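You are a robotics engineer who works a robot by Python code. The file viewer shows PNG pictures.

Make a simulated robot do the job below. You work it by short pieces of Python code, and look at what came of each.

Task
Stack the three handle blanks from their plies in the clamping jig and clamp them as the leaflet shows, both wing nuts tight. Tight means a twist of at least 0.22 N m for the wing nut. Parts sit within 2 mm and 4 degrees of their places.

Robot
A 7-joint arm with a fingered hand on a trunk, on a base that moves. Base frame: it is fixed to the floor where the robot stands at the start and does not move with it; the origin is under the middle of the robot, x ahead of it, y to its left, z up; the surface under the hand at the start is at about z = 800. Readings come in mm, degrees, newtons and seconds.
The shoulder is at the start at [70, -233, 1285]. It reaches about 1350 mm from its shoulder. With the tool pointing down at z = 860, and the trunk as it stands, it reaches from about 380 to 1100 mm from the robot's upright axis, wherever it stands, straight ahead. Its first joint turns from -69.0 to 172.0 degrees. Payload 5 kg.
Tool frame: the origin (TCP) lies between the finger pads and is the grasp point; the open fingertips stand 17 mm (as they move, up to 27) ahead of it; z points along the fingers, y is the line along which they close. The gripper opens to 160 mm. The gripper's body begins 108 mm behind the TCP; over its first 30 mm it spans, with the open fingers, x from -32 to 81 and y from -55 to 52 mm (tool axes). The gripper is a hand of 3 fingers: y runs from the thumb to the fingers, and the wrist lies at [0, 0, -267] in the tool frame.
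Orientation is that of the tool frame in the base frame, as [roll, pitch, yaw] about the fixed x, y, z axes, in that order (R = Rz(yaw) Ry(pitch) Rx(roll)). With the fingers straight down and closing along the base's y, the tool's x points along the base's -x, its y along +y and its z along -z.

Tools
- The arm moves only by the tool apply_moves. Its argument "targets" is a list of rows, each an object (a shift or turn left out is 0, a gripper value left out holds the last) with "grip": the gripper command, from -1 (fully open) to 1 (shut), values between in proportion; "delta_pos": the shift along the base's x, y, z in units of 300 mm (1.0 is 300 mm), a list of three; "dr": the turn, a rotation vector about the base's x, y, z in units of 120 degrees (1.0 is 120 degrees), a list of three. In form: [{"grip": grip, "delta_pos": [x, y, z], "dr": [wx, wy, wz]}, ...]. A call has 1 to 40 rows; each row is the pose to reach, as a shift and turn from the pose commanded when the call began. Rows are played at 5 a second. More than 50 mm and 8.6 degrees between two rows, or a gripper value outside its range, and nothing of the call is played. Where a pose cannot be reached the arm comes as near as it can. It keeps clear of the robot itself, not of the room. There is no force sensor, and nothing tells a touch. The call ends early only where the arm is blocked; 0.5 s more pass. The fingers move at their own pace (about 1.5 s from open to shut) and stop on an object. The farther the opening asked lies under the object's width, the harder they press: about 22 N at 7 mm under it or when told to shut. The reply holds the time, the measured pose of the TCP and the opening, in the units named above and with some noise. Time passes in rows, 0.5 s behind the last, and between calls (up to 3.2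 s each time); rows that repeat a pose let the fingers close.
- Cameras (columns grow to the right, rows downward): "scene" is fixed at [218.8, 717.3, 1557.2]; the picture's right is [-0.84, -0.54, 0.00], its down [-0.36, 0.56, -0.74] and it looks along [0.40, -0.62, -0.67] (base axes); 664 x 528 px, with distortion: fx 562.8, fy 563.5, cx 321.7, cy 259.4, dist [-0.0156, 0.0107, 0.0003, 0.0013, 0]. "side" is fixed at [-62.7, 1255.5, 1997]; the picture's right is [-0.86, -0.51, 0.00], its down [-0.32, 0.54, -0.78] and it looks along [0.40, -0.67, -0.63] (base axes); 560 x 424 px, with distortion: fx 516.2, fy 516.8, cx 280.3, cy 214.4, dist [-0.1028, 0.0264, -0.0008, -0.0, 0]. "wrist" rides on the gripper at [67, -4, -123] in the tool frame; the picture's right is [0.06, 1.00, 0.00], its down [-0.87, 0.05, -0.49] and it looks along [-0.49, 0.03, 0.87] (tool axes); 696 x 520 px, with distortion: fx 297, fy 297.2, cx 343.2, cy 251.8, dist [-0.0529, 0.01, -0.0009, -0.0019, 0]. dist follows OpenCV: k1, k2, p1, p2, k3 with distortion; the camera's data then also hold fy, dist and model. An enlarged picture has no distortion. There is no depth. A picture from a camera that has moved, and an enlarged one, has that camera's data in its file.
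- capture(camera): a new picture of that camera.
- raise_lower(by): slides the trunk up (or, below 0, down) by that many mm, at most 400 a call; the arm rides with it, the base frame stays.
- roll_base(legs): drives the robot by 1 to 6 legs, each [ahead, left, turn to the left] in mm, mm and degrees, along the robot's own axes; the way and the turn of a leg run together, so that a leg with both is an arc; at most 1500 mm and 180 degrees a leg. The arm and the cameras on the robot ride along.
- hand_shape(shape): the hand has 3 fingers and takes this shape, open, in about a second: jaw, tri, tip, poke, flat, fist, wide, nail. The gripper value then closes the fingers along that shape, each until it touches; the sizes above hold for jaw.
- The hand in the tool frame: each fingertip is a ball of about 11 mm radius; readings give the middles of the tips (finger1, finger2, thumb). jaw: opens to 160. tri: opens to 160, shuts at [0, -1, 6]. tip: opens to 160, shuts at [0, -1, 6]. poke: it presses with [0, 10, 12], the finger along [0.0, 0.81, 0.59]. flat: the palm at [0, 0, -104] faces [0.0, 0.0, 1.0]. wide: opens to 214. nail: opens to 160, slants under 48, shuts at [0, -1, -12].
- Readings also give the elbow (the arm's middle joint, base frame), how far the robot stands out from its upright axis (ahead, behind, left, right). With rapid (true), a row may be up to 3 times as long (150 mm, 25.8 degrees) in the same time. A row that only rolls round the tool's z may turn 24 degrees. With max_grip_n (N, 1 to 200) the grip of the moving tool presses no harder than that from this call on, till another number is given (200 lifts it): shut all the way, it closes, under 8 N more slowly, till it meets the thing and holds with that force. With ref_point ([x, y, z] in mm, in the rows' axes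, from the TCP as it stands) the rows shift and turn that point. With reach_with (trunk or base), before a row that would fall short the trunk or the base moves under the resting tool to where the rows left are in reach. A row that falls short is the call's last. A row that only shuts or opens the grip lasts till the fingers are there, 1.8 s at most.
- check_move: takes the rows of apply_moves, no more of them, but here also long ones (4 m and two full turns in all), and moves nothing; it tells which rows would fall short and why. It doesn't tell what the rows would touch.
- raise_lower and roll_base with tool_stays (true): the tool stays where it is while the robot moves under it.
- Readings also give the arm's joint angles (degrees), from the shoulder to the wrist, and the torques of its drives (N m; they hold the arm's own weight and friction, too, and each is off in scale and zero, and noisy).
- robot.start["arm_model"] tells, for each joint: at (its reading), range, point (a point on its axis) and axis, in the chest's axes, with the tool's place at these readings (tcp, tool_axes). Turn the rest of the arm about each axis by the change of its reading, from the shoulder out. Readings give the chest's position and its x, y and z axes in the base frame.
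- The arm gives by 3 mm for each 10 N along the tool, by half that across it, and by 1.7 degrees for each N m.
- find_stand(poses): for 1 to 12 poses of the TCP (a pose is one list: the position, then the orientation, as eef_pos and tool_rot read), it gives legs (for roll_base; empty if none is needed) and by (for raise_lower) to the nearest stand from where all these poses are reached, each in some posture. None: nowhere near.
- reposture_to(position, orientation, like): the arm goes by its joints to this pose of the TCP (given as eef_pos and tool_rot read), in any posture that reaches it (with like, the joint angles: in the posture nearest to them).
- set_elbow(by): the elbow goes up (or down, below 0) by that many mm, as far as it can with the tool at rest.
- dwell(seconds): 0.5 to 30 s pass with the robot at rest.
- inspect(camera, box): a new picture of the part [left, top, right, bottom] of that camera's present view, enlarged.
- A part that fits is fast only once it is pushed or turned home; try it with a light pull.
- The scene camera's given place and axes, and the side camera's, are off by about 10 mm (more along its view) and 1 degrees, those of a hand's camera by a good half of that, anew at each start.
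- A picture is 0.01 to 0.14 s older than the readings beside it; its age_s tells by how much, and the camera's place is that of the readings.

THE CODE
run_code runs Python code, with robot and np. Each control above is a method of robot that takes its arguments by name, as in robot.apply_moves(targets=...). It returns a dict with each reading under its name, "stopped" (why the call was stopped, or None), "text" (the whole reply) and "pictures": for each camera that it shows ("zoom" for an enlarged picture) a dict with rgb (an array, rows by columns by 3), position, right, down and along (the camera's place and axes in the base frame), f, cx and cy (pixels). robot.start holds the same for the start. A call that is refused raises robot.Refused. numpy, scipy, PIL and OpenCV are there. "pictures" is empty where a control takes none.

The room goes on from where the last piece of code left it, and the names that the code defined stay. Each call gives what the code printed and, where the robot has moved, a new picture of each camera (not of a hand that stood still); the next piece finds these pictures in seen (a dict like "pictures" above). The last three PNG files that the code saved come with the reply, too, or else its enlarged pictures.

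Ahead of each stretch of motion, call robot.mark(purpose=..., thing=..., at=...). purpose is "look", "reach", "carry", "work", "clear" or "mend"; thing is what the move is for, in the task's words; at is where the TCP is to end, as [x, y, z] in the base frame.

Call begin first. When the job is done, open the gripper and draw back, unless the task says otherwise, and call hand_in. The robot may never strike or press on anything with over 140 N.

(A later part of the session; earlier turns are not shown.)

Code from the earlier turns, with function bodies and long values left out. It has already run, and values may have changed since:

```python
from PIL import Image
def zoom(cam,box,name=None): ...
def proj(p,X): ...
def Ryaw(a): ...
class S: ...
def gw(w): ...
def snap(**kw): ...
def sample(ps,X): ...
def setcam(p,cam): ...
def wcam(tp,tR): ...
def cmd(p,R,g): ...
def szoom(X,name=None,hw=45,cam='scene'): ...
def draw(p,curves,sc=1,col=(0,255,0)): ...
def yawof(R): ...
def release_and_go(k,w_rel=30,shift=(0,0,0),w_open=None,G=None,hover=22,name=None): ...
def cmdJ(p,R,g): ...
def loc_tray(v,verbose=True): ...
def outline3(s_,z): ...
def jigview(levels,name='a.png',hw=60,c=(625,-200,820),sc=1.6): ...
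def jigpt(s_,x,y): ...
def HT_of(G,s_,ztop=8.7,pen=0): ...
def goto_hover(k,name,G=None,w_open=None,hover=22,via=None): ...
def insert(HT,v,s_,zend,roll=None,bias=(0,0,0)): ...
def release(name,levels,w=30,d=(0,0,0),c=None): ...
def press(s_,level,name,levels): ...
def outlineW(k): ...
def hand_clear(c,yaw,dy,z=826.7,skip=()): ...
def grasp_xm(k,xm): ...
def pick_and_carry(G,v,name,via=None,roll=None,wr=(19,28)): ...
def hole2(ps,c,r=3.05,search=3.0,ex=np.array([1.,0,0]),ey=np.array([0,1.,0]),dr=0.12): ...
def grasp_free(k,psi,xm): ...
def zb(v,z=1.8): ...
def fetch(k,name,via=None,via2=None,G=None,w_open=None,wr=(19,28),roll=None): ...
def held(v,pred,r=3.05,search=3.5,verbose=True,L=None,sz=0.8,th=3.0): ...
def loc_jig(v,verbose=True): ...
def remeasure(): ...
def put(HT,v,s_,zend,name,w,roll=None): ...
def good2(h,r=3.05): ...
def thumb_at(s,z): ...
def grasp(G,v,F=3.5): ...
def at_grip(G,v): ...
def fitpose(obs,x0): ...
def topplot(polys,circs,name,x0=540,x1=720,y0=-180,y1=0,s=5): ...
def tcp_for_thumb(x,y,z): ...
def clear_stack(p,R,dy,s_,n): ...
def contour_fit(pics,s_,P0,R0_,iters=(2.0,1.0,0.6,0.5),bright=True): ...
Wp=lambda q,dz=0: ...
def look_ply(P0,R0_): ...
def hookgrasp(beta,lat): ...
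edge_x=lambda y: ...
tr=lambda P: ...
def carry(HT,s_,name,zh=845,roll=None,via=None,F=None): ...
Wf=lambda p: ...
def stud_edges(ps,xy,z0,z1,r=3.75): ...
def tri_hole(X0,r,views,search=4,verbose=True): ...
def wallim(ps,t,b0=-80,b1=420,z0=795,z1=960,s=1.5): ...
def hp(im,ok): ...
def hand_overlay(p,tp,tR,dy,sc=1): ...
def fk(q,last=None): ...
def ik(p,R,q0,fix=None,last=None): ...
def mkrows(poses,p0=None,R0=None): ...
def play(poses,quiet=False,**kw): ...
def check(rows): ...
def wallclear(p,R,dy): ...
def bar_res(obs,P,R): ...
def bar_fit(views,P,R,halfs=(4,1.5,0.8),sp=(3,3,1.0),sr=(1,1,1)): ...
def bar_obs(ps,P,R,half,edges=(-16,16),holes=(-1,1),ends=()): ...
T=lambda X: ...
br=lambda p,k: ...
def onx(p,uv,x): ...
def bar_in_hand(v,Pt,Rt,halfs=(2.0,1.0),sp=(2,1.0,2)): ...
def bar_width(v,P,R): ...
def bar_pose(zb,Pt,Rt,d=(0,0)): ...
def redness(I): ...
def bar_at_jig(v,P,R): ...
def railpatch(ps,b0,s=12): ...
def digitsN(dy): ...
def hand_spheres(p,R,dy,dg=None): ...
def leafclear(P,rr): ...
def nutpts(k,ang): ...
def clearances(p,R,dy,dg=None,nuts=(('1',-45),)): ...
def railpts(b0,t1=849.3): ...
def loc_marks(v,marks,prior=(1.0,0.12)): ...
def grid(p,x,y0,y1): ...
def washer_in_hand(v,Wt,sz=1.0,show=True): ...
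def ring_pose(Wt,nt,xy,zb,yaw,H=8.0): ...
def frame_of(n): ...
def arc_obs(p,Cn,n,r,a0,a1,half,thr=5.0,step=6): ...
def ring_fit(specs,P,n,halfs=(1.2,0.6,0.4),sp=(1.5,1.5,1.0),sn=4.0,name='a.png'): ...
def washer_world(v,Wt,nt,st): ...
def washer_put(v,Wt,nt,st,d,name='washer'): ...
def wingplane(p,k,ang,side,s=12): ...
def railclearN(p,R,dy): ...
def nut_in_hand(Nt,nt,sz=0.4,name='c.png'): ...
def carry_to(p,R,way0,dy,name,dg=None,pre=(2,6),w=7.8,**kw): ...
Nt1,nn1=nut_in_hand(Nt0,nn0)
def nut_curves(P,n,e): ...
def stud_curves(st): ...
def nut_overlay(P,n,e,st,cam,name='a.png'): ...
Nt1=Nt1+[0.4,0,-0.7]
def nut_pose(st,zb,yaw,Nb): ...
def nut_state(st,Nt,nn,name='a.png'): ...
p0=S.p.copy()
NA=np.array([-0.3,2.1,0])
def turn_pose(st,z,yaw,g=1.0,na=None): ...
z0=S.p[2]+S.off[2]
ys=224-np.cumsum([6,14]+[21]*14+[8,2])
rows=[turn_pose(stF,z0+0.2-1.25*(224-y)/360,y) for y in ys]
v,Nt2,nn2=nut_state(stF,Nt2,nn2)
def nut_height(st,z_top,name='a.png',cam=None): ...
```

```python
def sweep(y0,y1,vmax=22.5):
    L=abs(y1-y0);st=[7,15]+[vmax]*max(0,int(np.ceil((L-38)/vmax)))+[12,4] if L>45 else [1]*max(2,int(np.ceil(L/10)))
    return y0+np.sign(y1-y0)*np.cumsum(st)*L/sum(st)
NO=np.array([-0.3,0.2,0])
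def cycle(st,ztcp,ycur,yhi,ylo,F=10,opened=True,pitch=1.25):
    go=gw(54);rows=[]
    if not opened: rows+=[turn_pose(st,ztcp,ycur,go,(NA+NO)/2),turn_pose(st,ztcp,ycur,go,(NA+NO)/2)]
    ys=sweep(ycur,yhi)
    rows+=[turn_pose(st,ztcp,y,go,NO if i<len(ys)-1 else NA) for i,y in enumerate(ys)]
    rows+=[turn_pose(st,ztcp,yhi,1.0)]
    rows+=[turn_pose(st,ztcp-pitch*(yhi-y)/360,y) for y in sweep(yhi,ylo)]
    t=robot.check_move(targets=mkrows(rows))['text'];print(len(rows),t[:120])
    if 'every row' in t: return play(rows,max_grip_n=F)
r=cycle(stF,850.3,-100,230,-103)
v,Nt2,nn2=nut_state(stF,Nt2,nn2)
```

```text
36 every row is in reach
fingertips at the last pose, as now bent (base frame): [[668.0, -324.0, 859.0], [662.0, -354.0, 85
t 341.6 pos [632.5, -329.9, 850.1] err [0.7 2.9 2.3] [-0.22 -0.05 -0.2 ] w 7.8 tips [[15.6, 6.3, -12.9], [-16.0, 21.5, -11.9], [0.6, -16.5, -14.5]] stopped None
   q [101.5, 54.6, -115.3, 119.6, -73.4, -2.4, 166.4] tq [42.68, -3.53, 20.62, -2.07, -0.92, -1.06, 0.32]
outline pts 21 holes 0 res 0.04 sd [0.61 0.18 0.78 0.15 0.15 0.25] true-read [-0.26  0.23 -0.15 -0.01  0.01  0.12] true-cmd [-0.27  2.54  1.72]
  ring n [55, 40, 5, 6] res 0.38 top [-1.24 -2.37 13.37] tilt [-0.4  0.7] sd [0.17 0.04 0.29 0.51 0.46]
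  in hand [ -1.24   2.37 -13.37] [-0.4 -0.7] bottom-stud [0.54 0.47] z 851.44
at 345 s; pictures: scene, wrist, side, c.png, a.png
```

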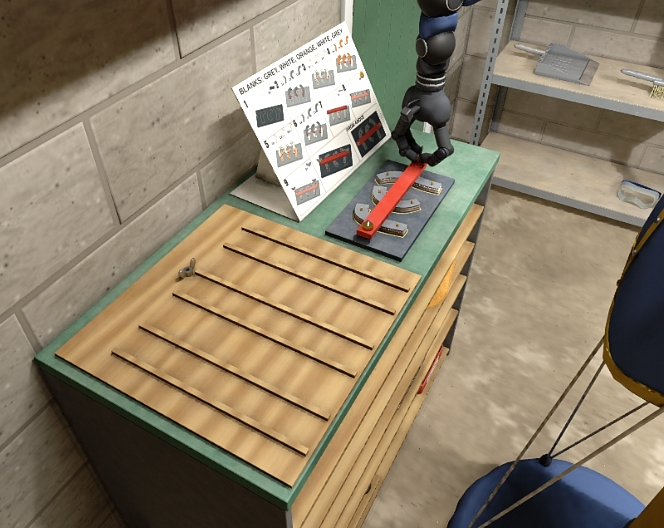

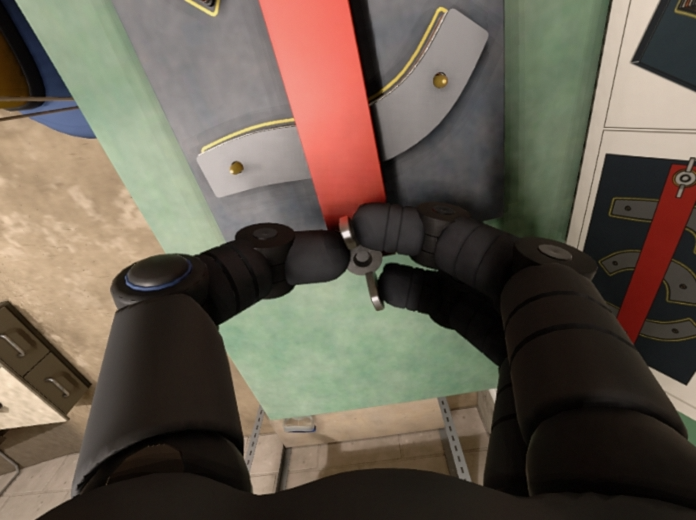

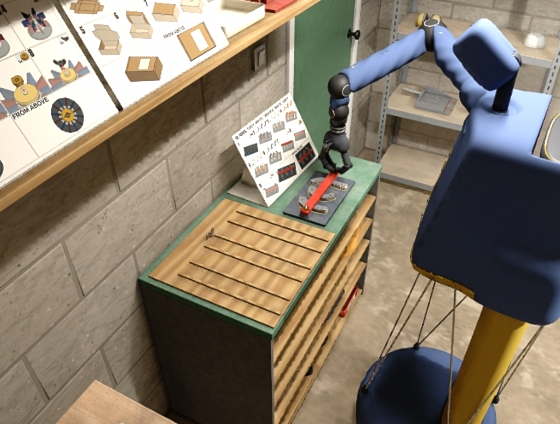

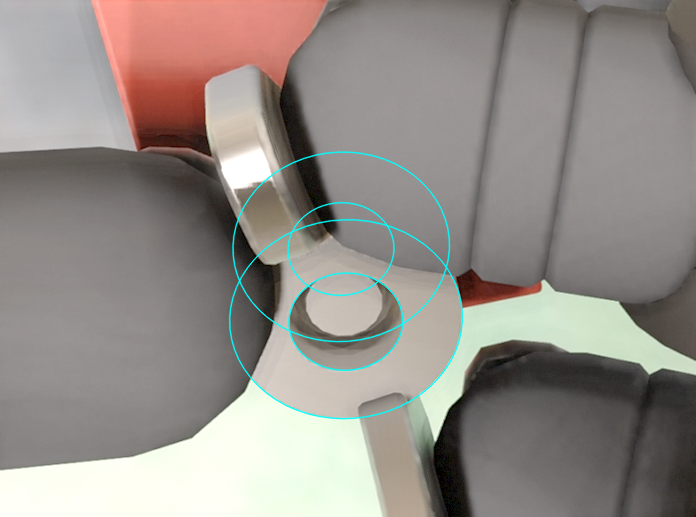

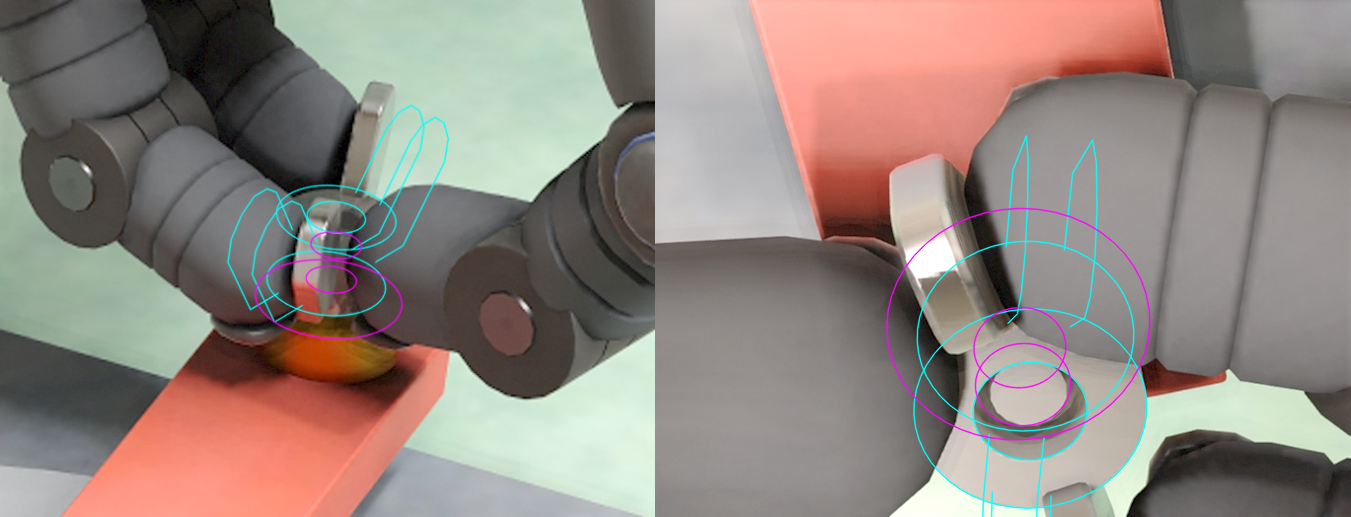

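```python
def wing_angle(Nt,show='b.png'):
    """wing direction in the tool frame, degrees from tool x toward tool y"""
    pw=setcam(zoom('wrist',[285,185,441,325]),wcam(np.zeros(3),np.eye(3)));best=[]
    rs=np.arange(14.5,19.6,0.5);qs=np.arange(-4,4.01,0.2)
    for a in np.arange(-75,75,1.0):
        e=np.array([np.cos(np.radians(a)),np.sin(np.radians(a)),0]);m=np.array([-e[1],e[0],0]);sc=0
        for s in (1,-1):
            X=Nt+[0,0,-11.6]+s*rs[:,None,None]*e+qs[None,:,None]*m;I=np.log(sample([pw],X)[0].mean(2)+8);g=np.abs(np.gradient(I.mean(0)))
            sc+=min(g[7:12].max(),0.3)+min(g[-12:-7].max(),0.3)+0.3*(I[:,15:26].mean()-I.mean())
        best.append((sc,a))
    a=max(best)[1];e=np.array([np.cos(np.radians(a)),np.sin(np.radians(a)),0])
    if show: Image.fromarray(draw(br(pw,1.1),[proj(pw,c) for c in nut_curves(Nt,np.array([0,0,-1.]),e)],1,(0,255,255))).save(show)
    return a
WPRO=np.array([(8.7,-8.7),(15.0,-8.7),(22.8,2.5),(22.8,6.5),(21,10),(18.5,11.8),(15.5,11.8),(13,10),(7.5,0)])
a=wing_angle(Nt2);print('wing angle in tool',a)
ym=-103-a;print('matching yaw',ym)
if -35<a<-15:
    r=cycle(stF,849.4,-103,ym+180+22,-103,opened=False)
    v,Nt2,nn2=nut_state(stF,Nt2,nn2);print('wing',wing_angle(Nt2))
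```

```text
wing angle in tool -26.0
matching yaw -77.0
29 every row is in reach
fingertips at the last pose, as now bent (base frame): [[641.0, -318.0, 861.0], [649.0, -351.0, 86
t 359.0 pos [630.6, -332.1, 848.6] err [-1.2  0.7  1.3] [-0.05  0.22 -0.2 ] w 7.0 tips [[15.3, 15.5, -13.1], [-15.0, 9.6, -10.9], [-0.2, -15.5, -14.4]] stopped None
   q [100.4, 55.3, -113.5, 119.5, -74.4, -2.3, 166.1] tq [40.98, -6.37, 22.36, 0.43, 1.49, -0.21, 0.19]
outline pts 20 holes 0 res 0.03 sd [0.57 0.17 0.77 0.15 0.15 0.23] true-read [-0.02  0.16 -0.07 -0.    0.   -0.08] true-cmd [-1.59  0.47  1.54]
  ring n [60, 39, 13, 2] res 0.19 top [ 0.59 -2.87 12.48] tilt [0.7 0.3] sd [0.13 0.03 0.23 0.38 0.29]
  in hand [  0.59   2.87 -12.48] [ 0.7 -0.3] bottom-stud [-0.01 -0.16] z 849.82
wing 10.0
at 363 s; pictures: scene, wrist, side, c.png, a.png, b.png
```

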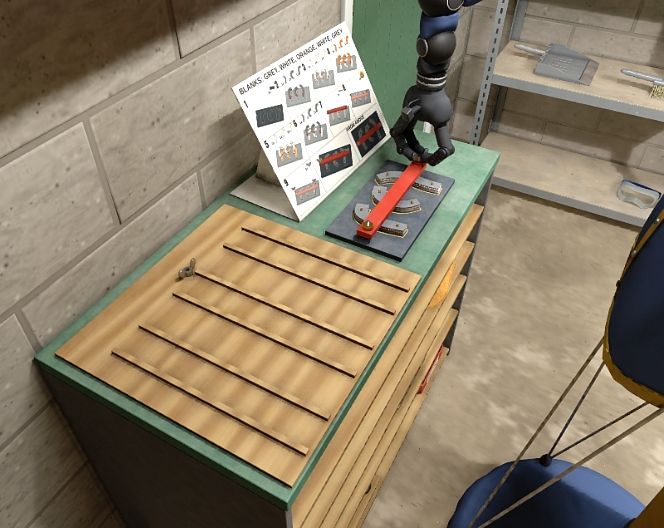

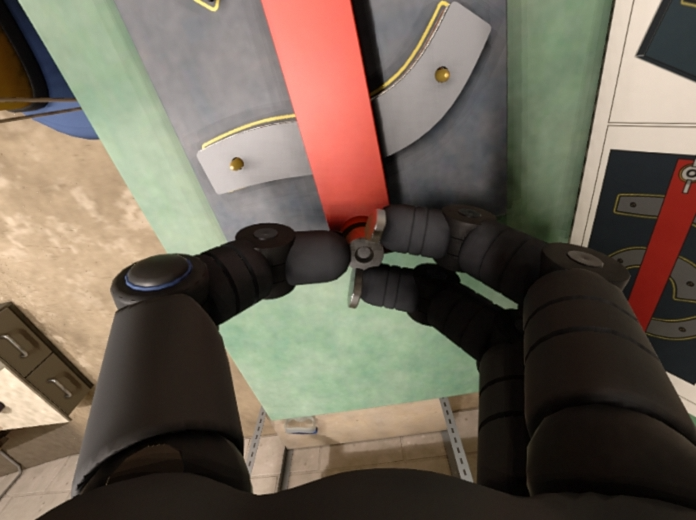

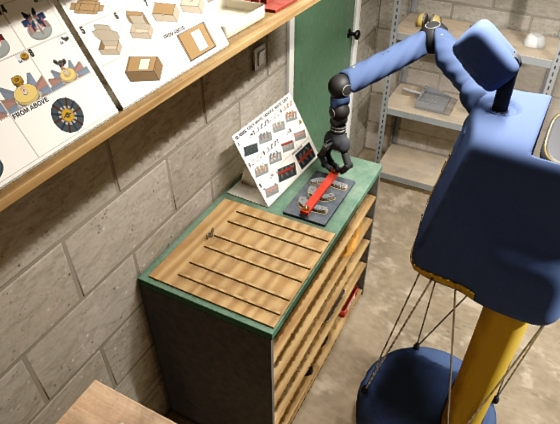

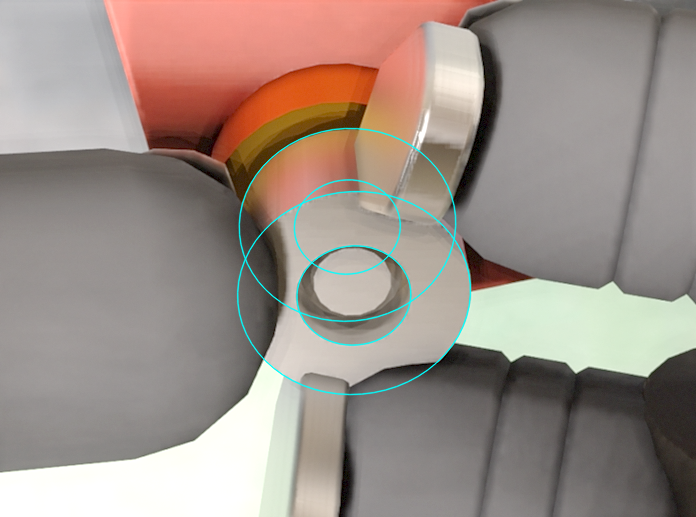

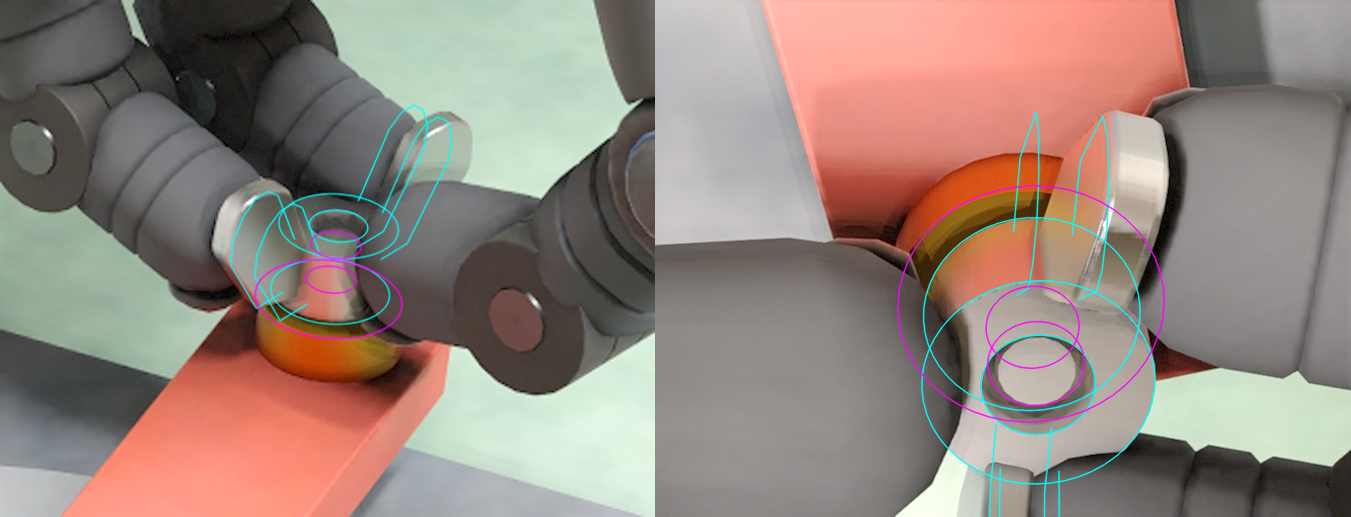

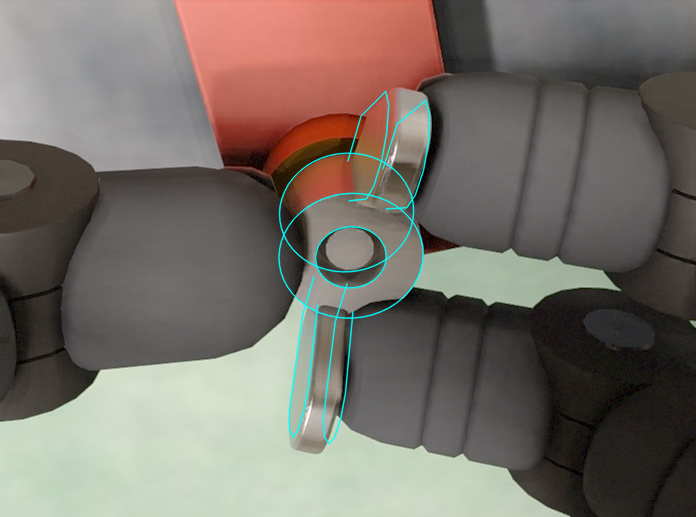

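```python
go=gw(54)
r=play([turn_pose(stF,849.0,-103,go,(NA+NO)/2)]*2)
print(nut_height(stF,861.5))
szoom([*stF,852],'b.png',8);szoom([*stN,845],'c.png',16);
```

```text
t 367.1 pos [634.8, -333.1, 848.1] err [ 2.  -0.1  0.4] [-0.15  0.24 -0.2 ] w 18.3 tips [[15.0, 23.1, -11.0], [-14.4, 17.6, -12.9], [0.2, -23.6, -12.8]] stopped None
   q [100.3, 55.2, -113.5, 119.3, -74.3, -2.3, 165.7] tq [43.05, -4.37, 20.6, 0.64, -0.09, 0.14, 0.39]
  ring n [58, 43, 2] res 0.44 top [ 633.12 -332.42  861.45] tilt [-0.3 -0. ] sd [0.03 0.05 0.03 0.16 0.25]
  ring n [21, 26] res 0.33 top [ 632.41 -332.79  848.89] tilt [ 0.1 -0.1] sd [0.21 0.53 0.36 0.24 0.25]
849.9494491096551
at 368 s; pictures: scene, wrist, side, a.png, b.png, c.png
```

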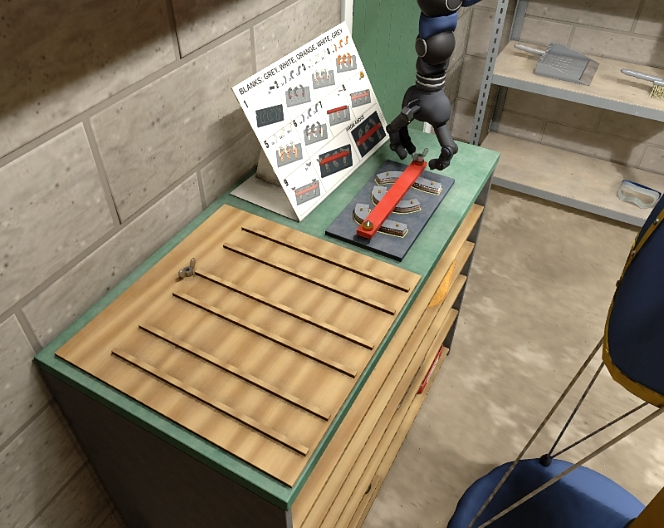

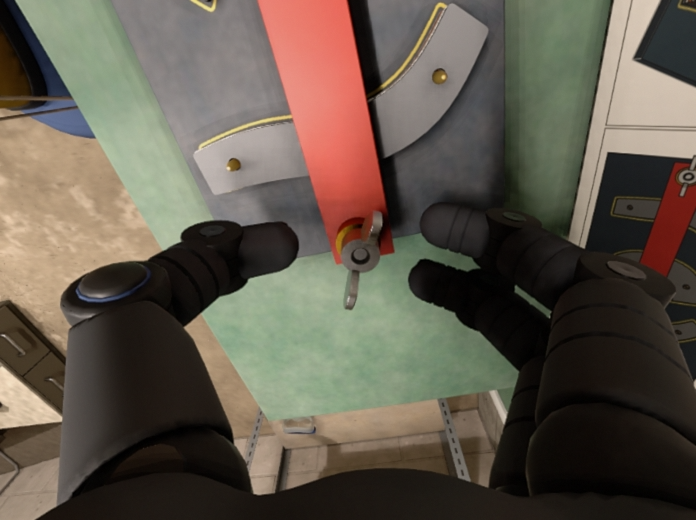

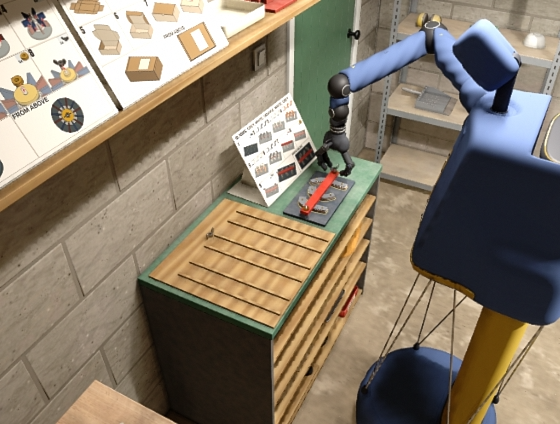

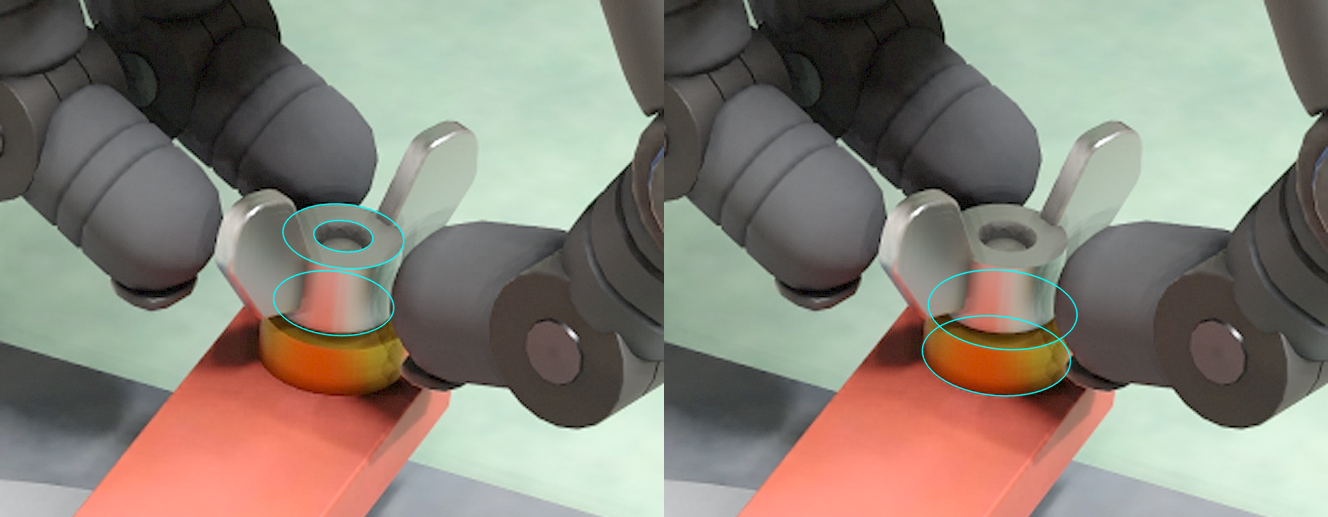

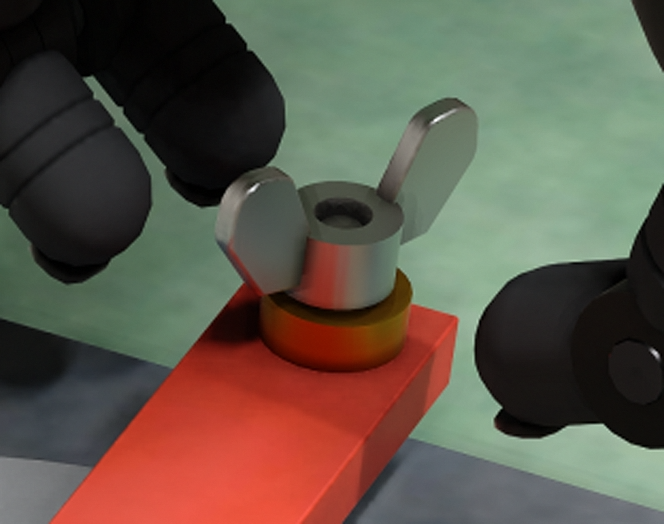

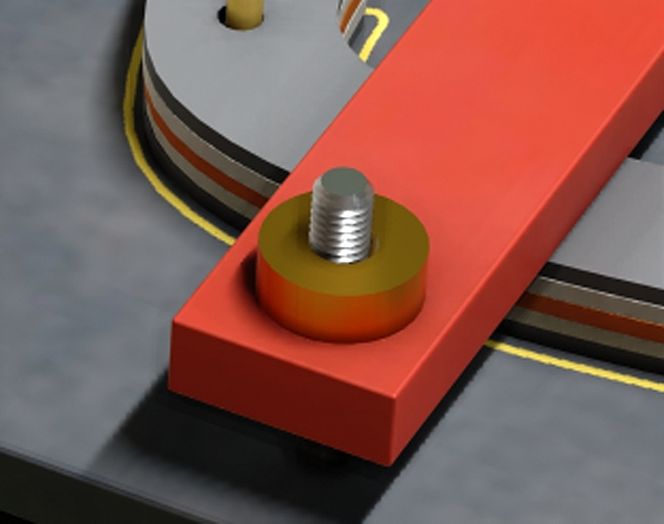

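```python
def gap_measure(st,ztop):
    v=snap(x0=60,x1=696,y0=0,y1=470,nx=3,ny=3);loc_jig2(v)
    pw=setcam(zoom('wrist',[300,200,416,287]),v['cam']);p=szoom([*st,ztop-8],hw=10)
    P,n=ring_fit([(pw,4.33,0,-180,174,0.1),(pw,8.85,0,-180,174,0.12),(p,4.33,0,-180,174,0.15),(p,8.85,0,-180,174,0.15)],np.r_[st,ztop],[0,0,1.],halfs=(1.2,0.6,0.4),sp=(1,1,2),sn=0.2,name='a.png')
    Pw,nw=ring_fit([(pw,10.95,0,-80,80,0.1),(pw,10.95,8,-70,70,0.1),(p,10.95,0,-80,100,0.15),(p,10.95,8,-80,80,0.15)],np.r_[st+[-0.6,-0.3],848.7],[0,0,1.],halfs=(1.0,0.6,0.4),sp=(1,1,1),sn=0.2,name='b.png')
    hs=[]
    for H in np.arange(10.6,12.1,0.1):
        th=np.radians(np.arange(-25,50,3.));u=p['position']-P;u[2]=0;u/=np.linalg.norm(u);w=np.cross([0,0,1],u);d=np.cos(th)[:,None]*u+np.sin(th)[:,None]*w
        I=[sample([p],P+8.85*d-[0,0,H+q])[0].sum(-1) for q in (-0.15,0.15)];hs.append(np.median(I[0]-I[1]))
    H=10.6+0.1*np.argmax(hs);print('hub height',round(H,1),'gap',round(P[2]-H-Pw[2],2),'turn left',round((P[2]-H-Pw[2])/1.25*360));return v,P,Pw
v,P_,Pw_=gap_measure(stF,861.45)
print(wing_angle(v['tR'].T@(P_-v['tp']),show='c.png'))
```

```text
outline pts 20 holes 0 res 0.03 sd [0.85 0.22 0.79 0.15 0.15 0.33] true-read [-1.24  0.53 -0.17  0.    0.02  0.18] true-cmd [-0.43  1.06  0.69]
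  ring n [59, 54, 53, 41] res 0.75 top [ 633.49 -332.41  861.31] tilt [-0.1 -0.1] sd [0.02 0.03 0.03 0.14 0.17]
  ring n [21, 16, 27, 26] res 0.61 top [ 632.6  -332.74  848.88] tilt [-0.5 -0.1] sd [0.04 0.05 0.05 0.18 0.36]
hub height 11.0 gap 1.43 turn left 413
10.0
at 368 s; pictures: a.png, b.png, c.png
```

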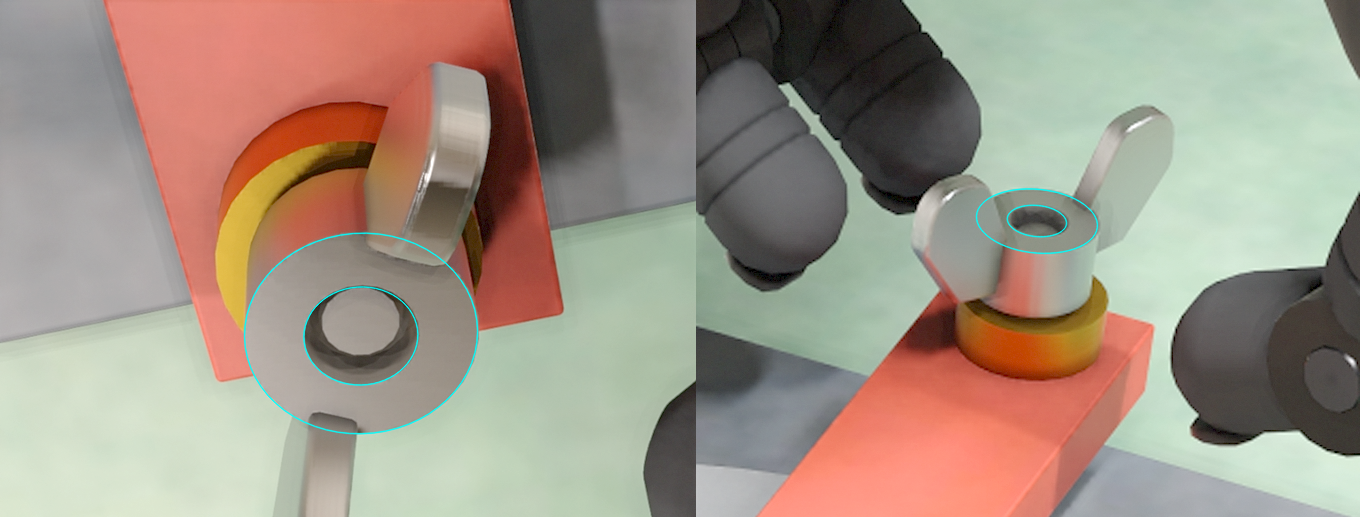

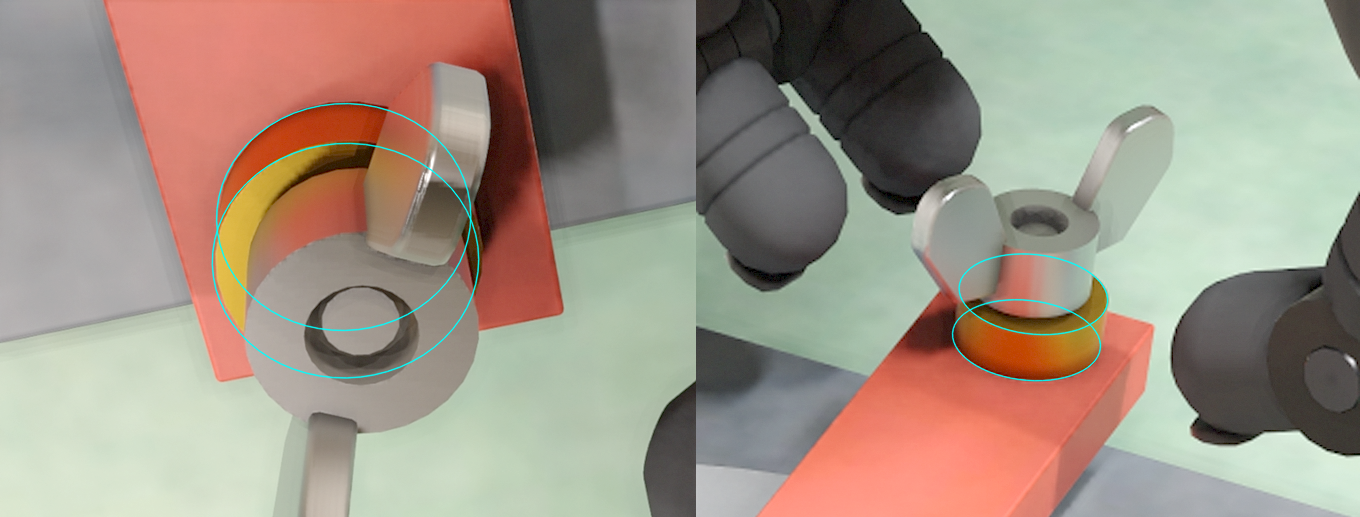

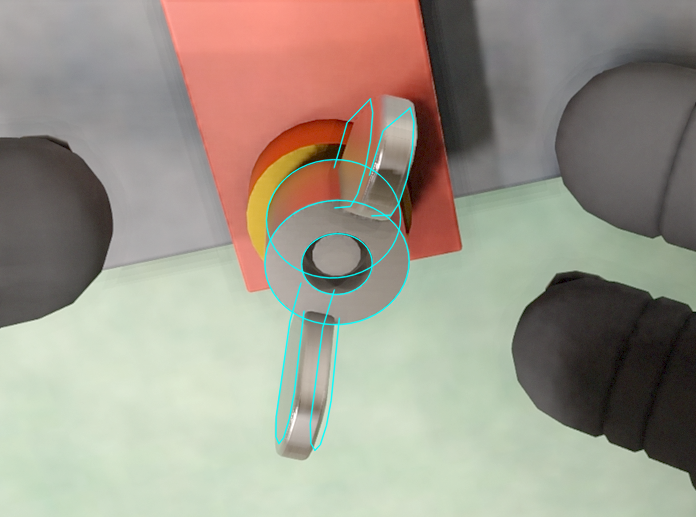

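```python
import inspect
print(S.last['text'])
print(S.p,yawof(S.R),S.g)
a=robot.capture(camera='scene');b=robot.capture(camera='wrist')
Image.fromarray(a['pictures']['scene']['rgb']).save('a.png');Image.fromarray(b['pictures']['wrist']['rgb']).save('b.png')
for l in S.log[-8:]: print(l[0].round(1),round(yawof(l[1]),1),round(l[2],2),{k:l[3][k] for k in l[3] if 'torq' in k})
```

```text
time: 367.1
eef_pos: [634.8, -333.1, 848.1]
tool_rot: [-179.8, 0.2, 76.8]
width: 18.3
shape: nail
fingertips: [[15.0, 23.1, -11.0], [-14.4, 17.6, -12.9], [0.2, -23.6, -12.8]]
joint angles: [100.3, 55.2, -113.5, 119.3, -74.3, -2.3, 165.7]
joint torques: [43.05, -4.37, 20.6, 0.64, -0.09, 0.14, 0.39]
elbow: [417.5, -673.1, 1329.4]
joints allow a turn about the tool's z of: [0.0, -340.0]
trunk travel left (down, up): [-675.0, 265.0]
robot x, y, heading: [2.9, -2.9, 0.1]
stands out: [724.0, 280.0, 280.0, 773.0]
chest position: [4.6, -5.4, 1282.8]
chest axes: [[1.0, 0.0002, -0.004], [-0.0002, 1.0, 0.0048], [0.004, -0.0048, 1.0]]
[ 632.75619616 -333.02712582  847.7       ] 257.0 0.32499999999999996
[ 632.7 -331.6  855.1] 224.3 1.0 {'joint torques': [42.11, -9.57, 20.58, -1.14, 0.11, 0.03, 0.38]}
[ 632.7 -331.6  852.6] 224.3 1.0 {'joint torques': [43.3, -9.91, 22.3, 0.29, 0.73, 0.15, 0.37]}
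[ 632.7 -331.6  849.6] 224.3 1.0 {'joint torques': [42.08, -11.61, 20.8, 0.28, 1.35, 0.56, 0.42]}
[ 631.8 -332.9  848.6] 260.0 1.0 {'joint torques': [41.73, -4.71, 21.35, 2.25, 0.25, 0.61, 0.48]}
[ 633.2 -333.2  851.6] 260.0 0.35 {'joint torques': [41.84, -5.55, 21.27, 0.69, -0.06, 0.01, 0.37]}
[ 631.8 -332.8  847.8] 257.0 1.0 {'joint torques': [42.68, -3.53, 20.62, -2.07, -0.92, -1.06, 0.32]}
[ 631.8 -332.8  847.3] 257.0 1.0 {'joint torques': [40.98, -6.37, 22.36, 0.43, 1.49, -0.21, 0.19]}
[ 632.8 -333.   847.7] 257.0 0.32 {'joint torques': [43.05, -4.37, 20.6, 0.64, -0.09, 0.14, 0.39]}
at 368 s; pictures: a.png, b.png
```

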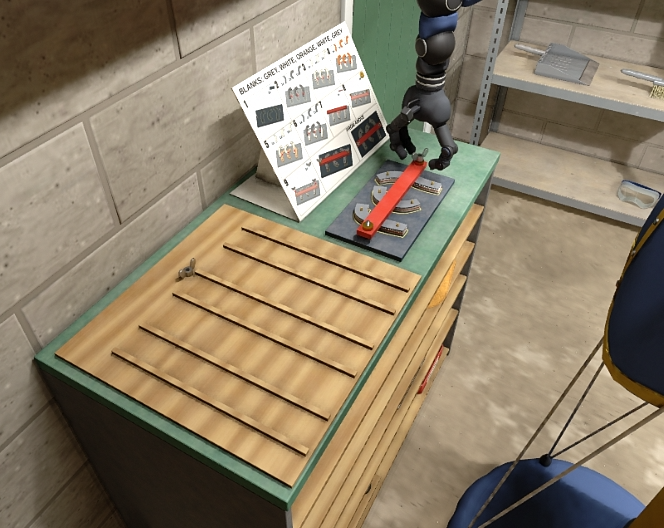

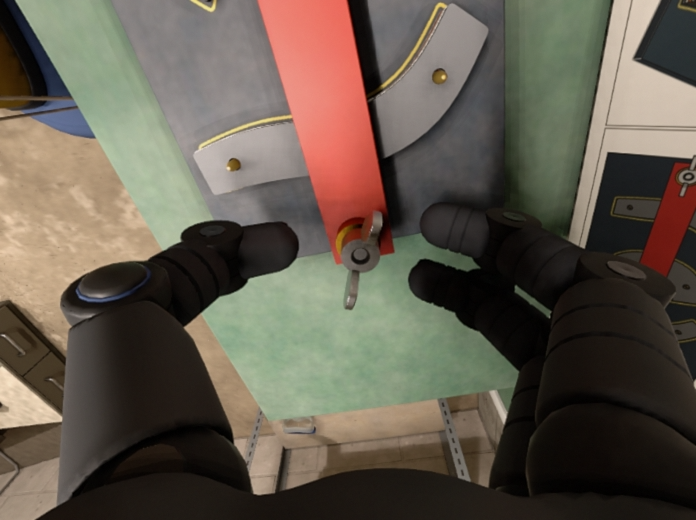

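```python
robot.mark(purpose='work',thing='wing nut',at=[633,-332,848])
r=cycle(stF,848.4,-103,230,-40)
v,Nt2,nn2=nut_state(stF,Nt2,nn2)
print('wing',wing_angle(Nt2))
```

```text
34 every row is in reach
fingertips at the last pose, as now bent (base frame): [[645.0, -296.0, 855.0], [668.0, -315.0, 85
t 377.4 pos [631.6, -333.4, 848.1] err [-0.6  1.6  1.9] [ 0.08 -0.06 -0.2 ] w 5.9 tips [[15.6, 7.8, -12.4], [-15.4, 16.9, -11.8], [-0.6, -14.9, -13.8]] stopped None
   q [100.0, 55.5, -113.6, 119.6, -74.0, -2.9, 102.7] tq [42.36, -4.84, 22.19, -0.32, 0.69, -0.4, 0.3]
outline pts 40 holes 0 res 0.07 sd [0.21 0.16 0.38 0.19 0.16 0.11] true-read [ 0.04  0.21 -0.2   0.12  0.06  0.18] true-cmd [-1.42  1.54  1.13]
  ring n [60, 37, 6, 5] res 0.34 top [-1.41 -2.47 13.24] tilt [-0.1  0.9] sd [0.17 0.03 0.29 0.4  0.29]
  in hand [ -1.41   2.47 -13.24] [-0.1 -0.9] bottom-stud [0.36 0.1 ] z 849.04
wing -16.0
at 377 s; pictures: scene, wrist, side, c.png, a.png, b.png
```

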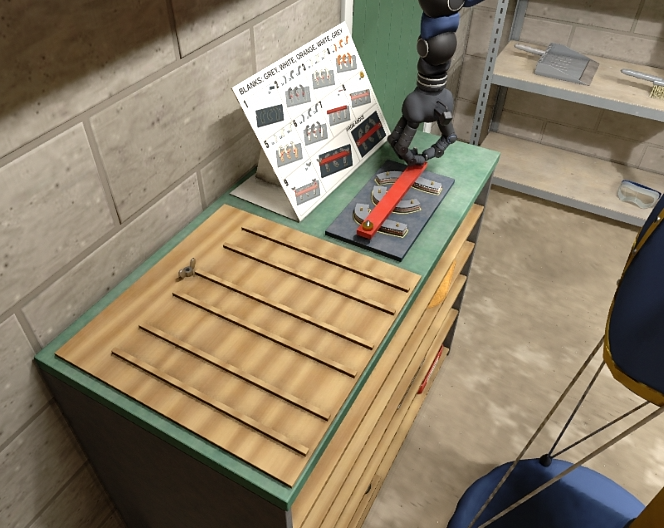

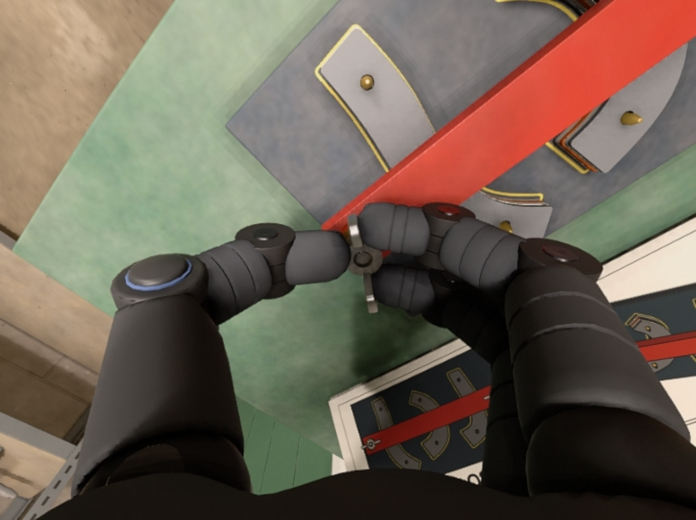

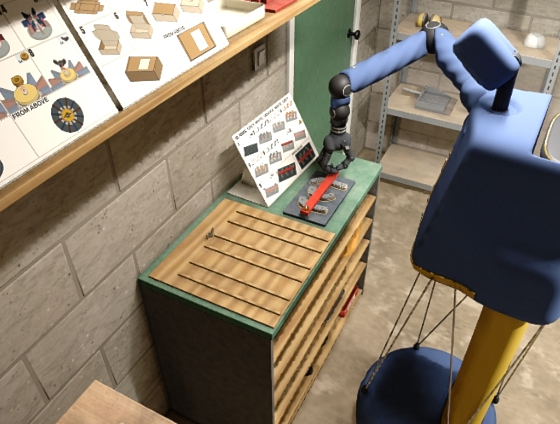

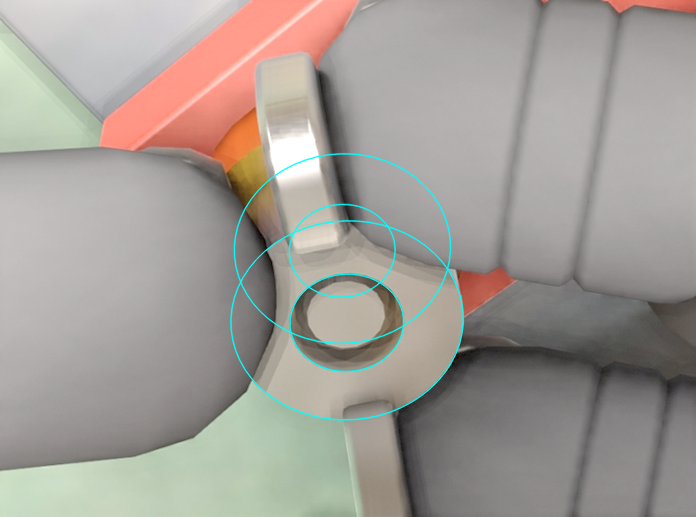

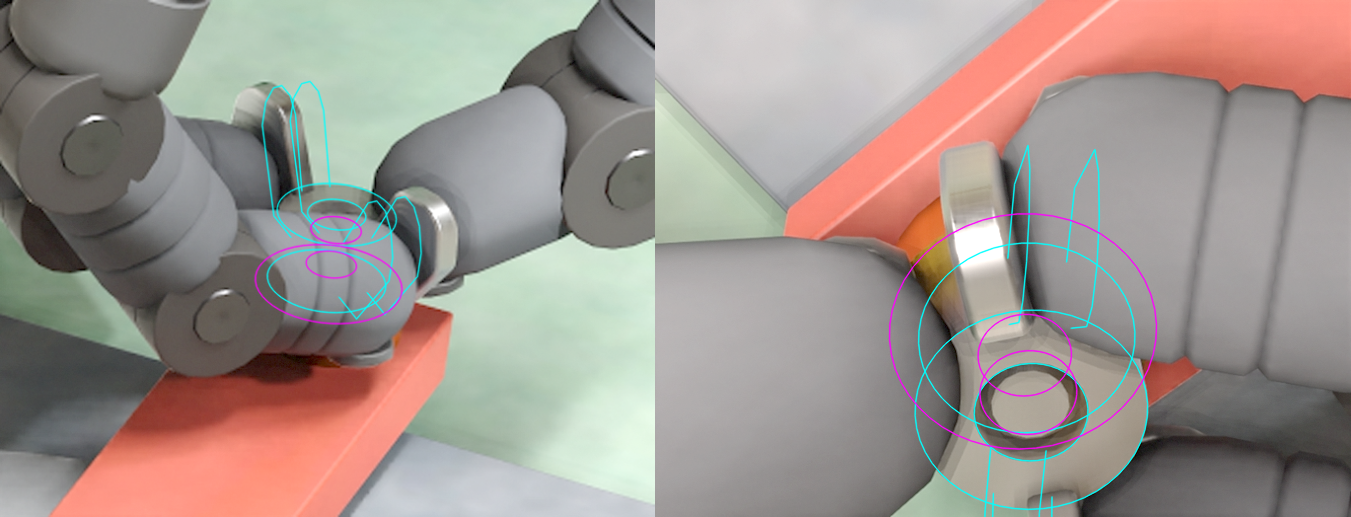

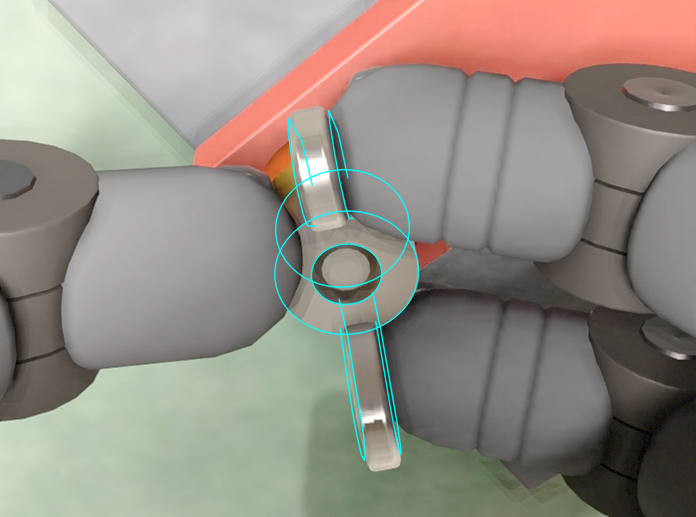

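```python
def tstep(st,z,y0,y1,F=None,hold=0):
    rows=[turn_pose(st,z-1.25*(y0-y)/360,y) for y in sweep(y0,y1)];rows+=[rows[-1]]*hold
    return play(rows,**({'max_grip_n':F} if F else {}))
pN0=szoom([*stN,846],hw=14)
r=tstep(stF,847.5,-40,-70)
print('wing',wing_angle(Nt2))
pN1=szoom([*stN,846],hw=14)
Image.fromarray(np.hstack([pN0['rgb'],pN1['rgb']])).save('a.png')
```

```text
t 378.5 pos [631.4, -331.4, 846.9] err [-0.3  2.6  0.8] [-0.06 -0.13 -0.3 ] w 5.9 tips [[15.6, 7.8, -12.4], [-15.4, 16.9, -11.8], [-0.6, -14.9, -13.8]] stopped None
   q [102.3, 54.8, -116.4, 119.8, -72.6, -2.3, 133.3] tq [42.6, -4.82, 21.04, -1.59, -0.63, -0.64, 0.44]
wing -16.0
at 379 s; pictures: scene, wrist, side, b.png, a.png
```

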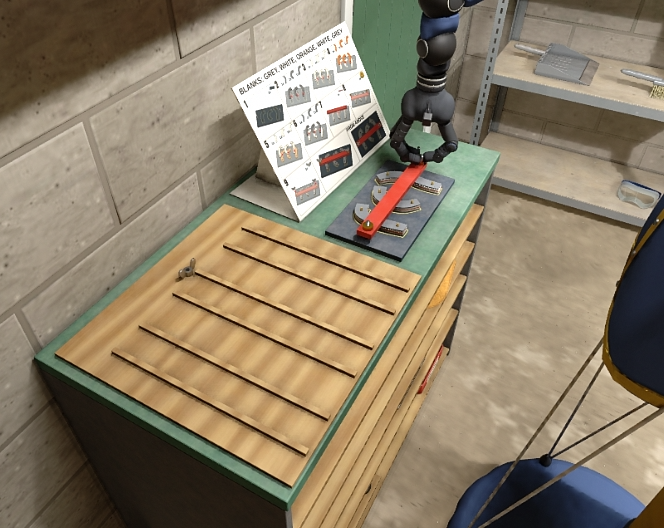

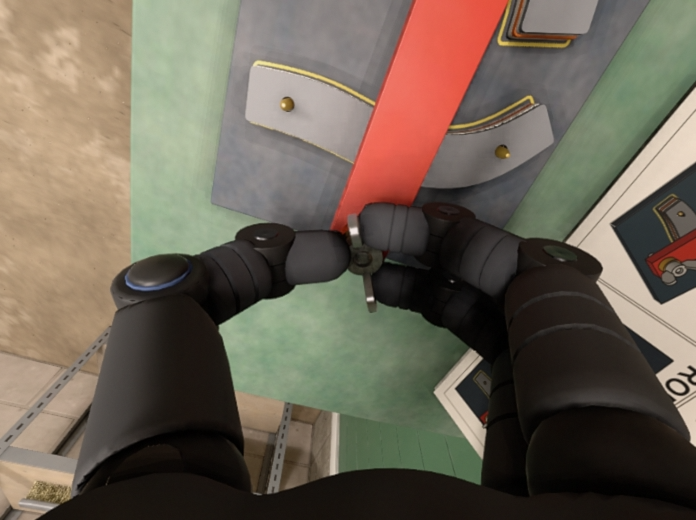

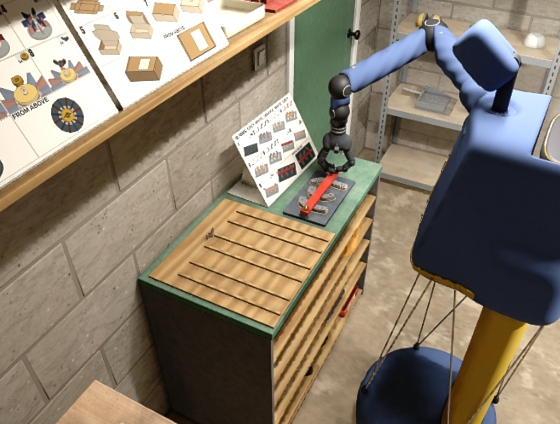

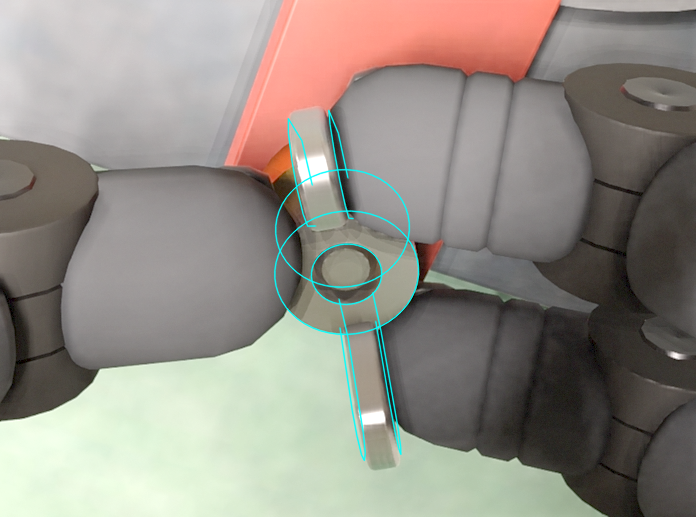

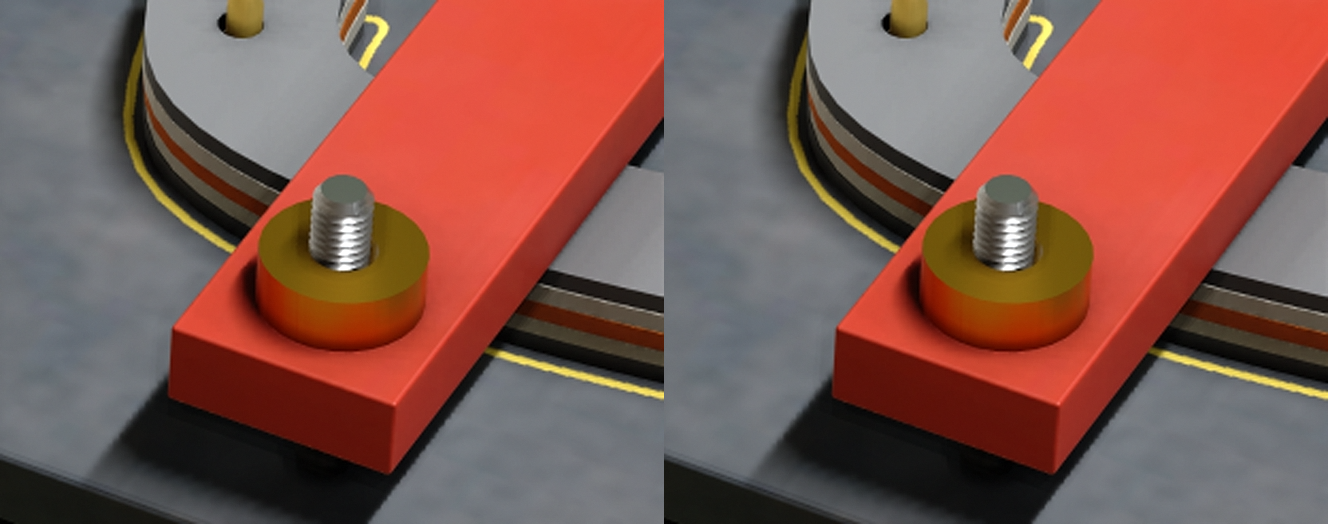

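```python
r=tstep(stF,847.4,-70,-102)
print('wing',wing_angle(Nt2))
pN1=szoom([*stN,846],hw=14)
Image.fromarray(np.hstack([pN0['rgb'],pN1['rgb']])).save('a.png')
pF=szoom([*stF,852],hw=14,name='c.png')
```

```text
t 380.0 pos [631.8, -331.1, 846.8] err [-0.   1.7  0.8] [-0.12 -0.08 -0.1 ] w 5.2 tips [[14.7, 8.0, -11.0], [-15.4, 16.9, -11.8], [-0.4, -16.1, -13.1]] stopped None
   q [100.7, 54.9, -114.2, 119.6, -73.9, -2.6, 165.1] tq [42.34, -2.81, 20.52, 0.59, -1.24, -0.26, 0.55]
wing -17.0
at 380 s; pictures: scene, wrist, side, b.png, a.png, c.png
```

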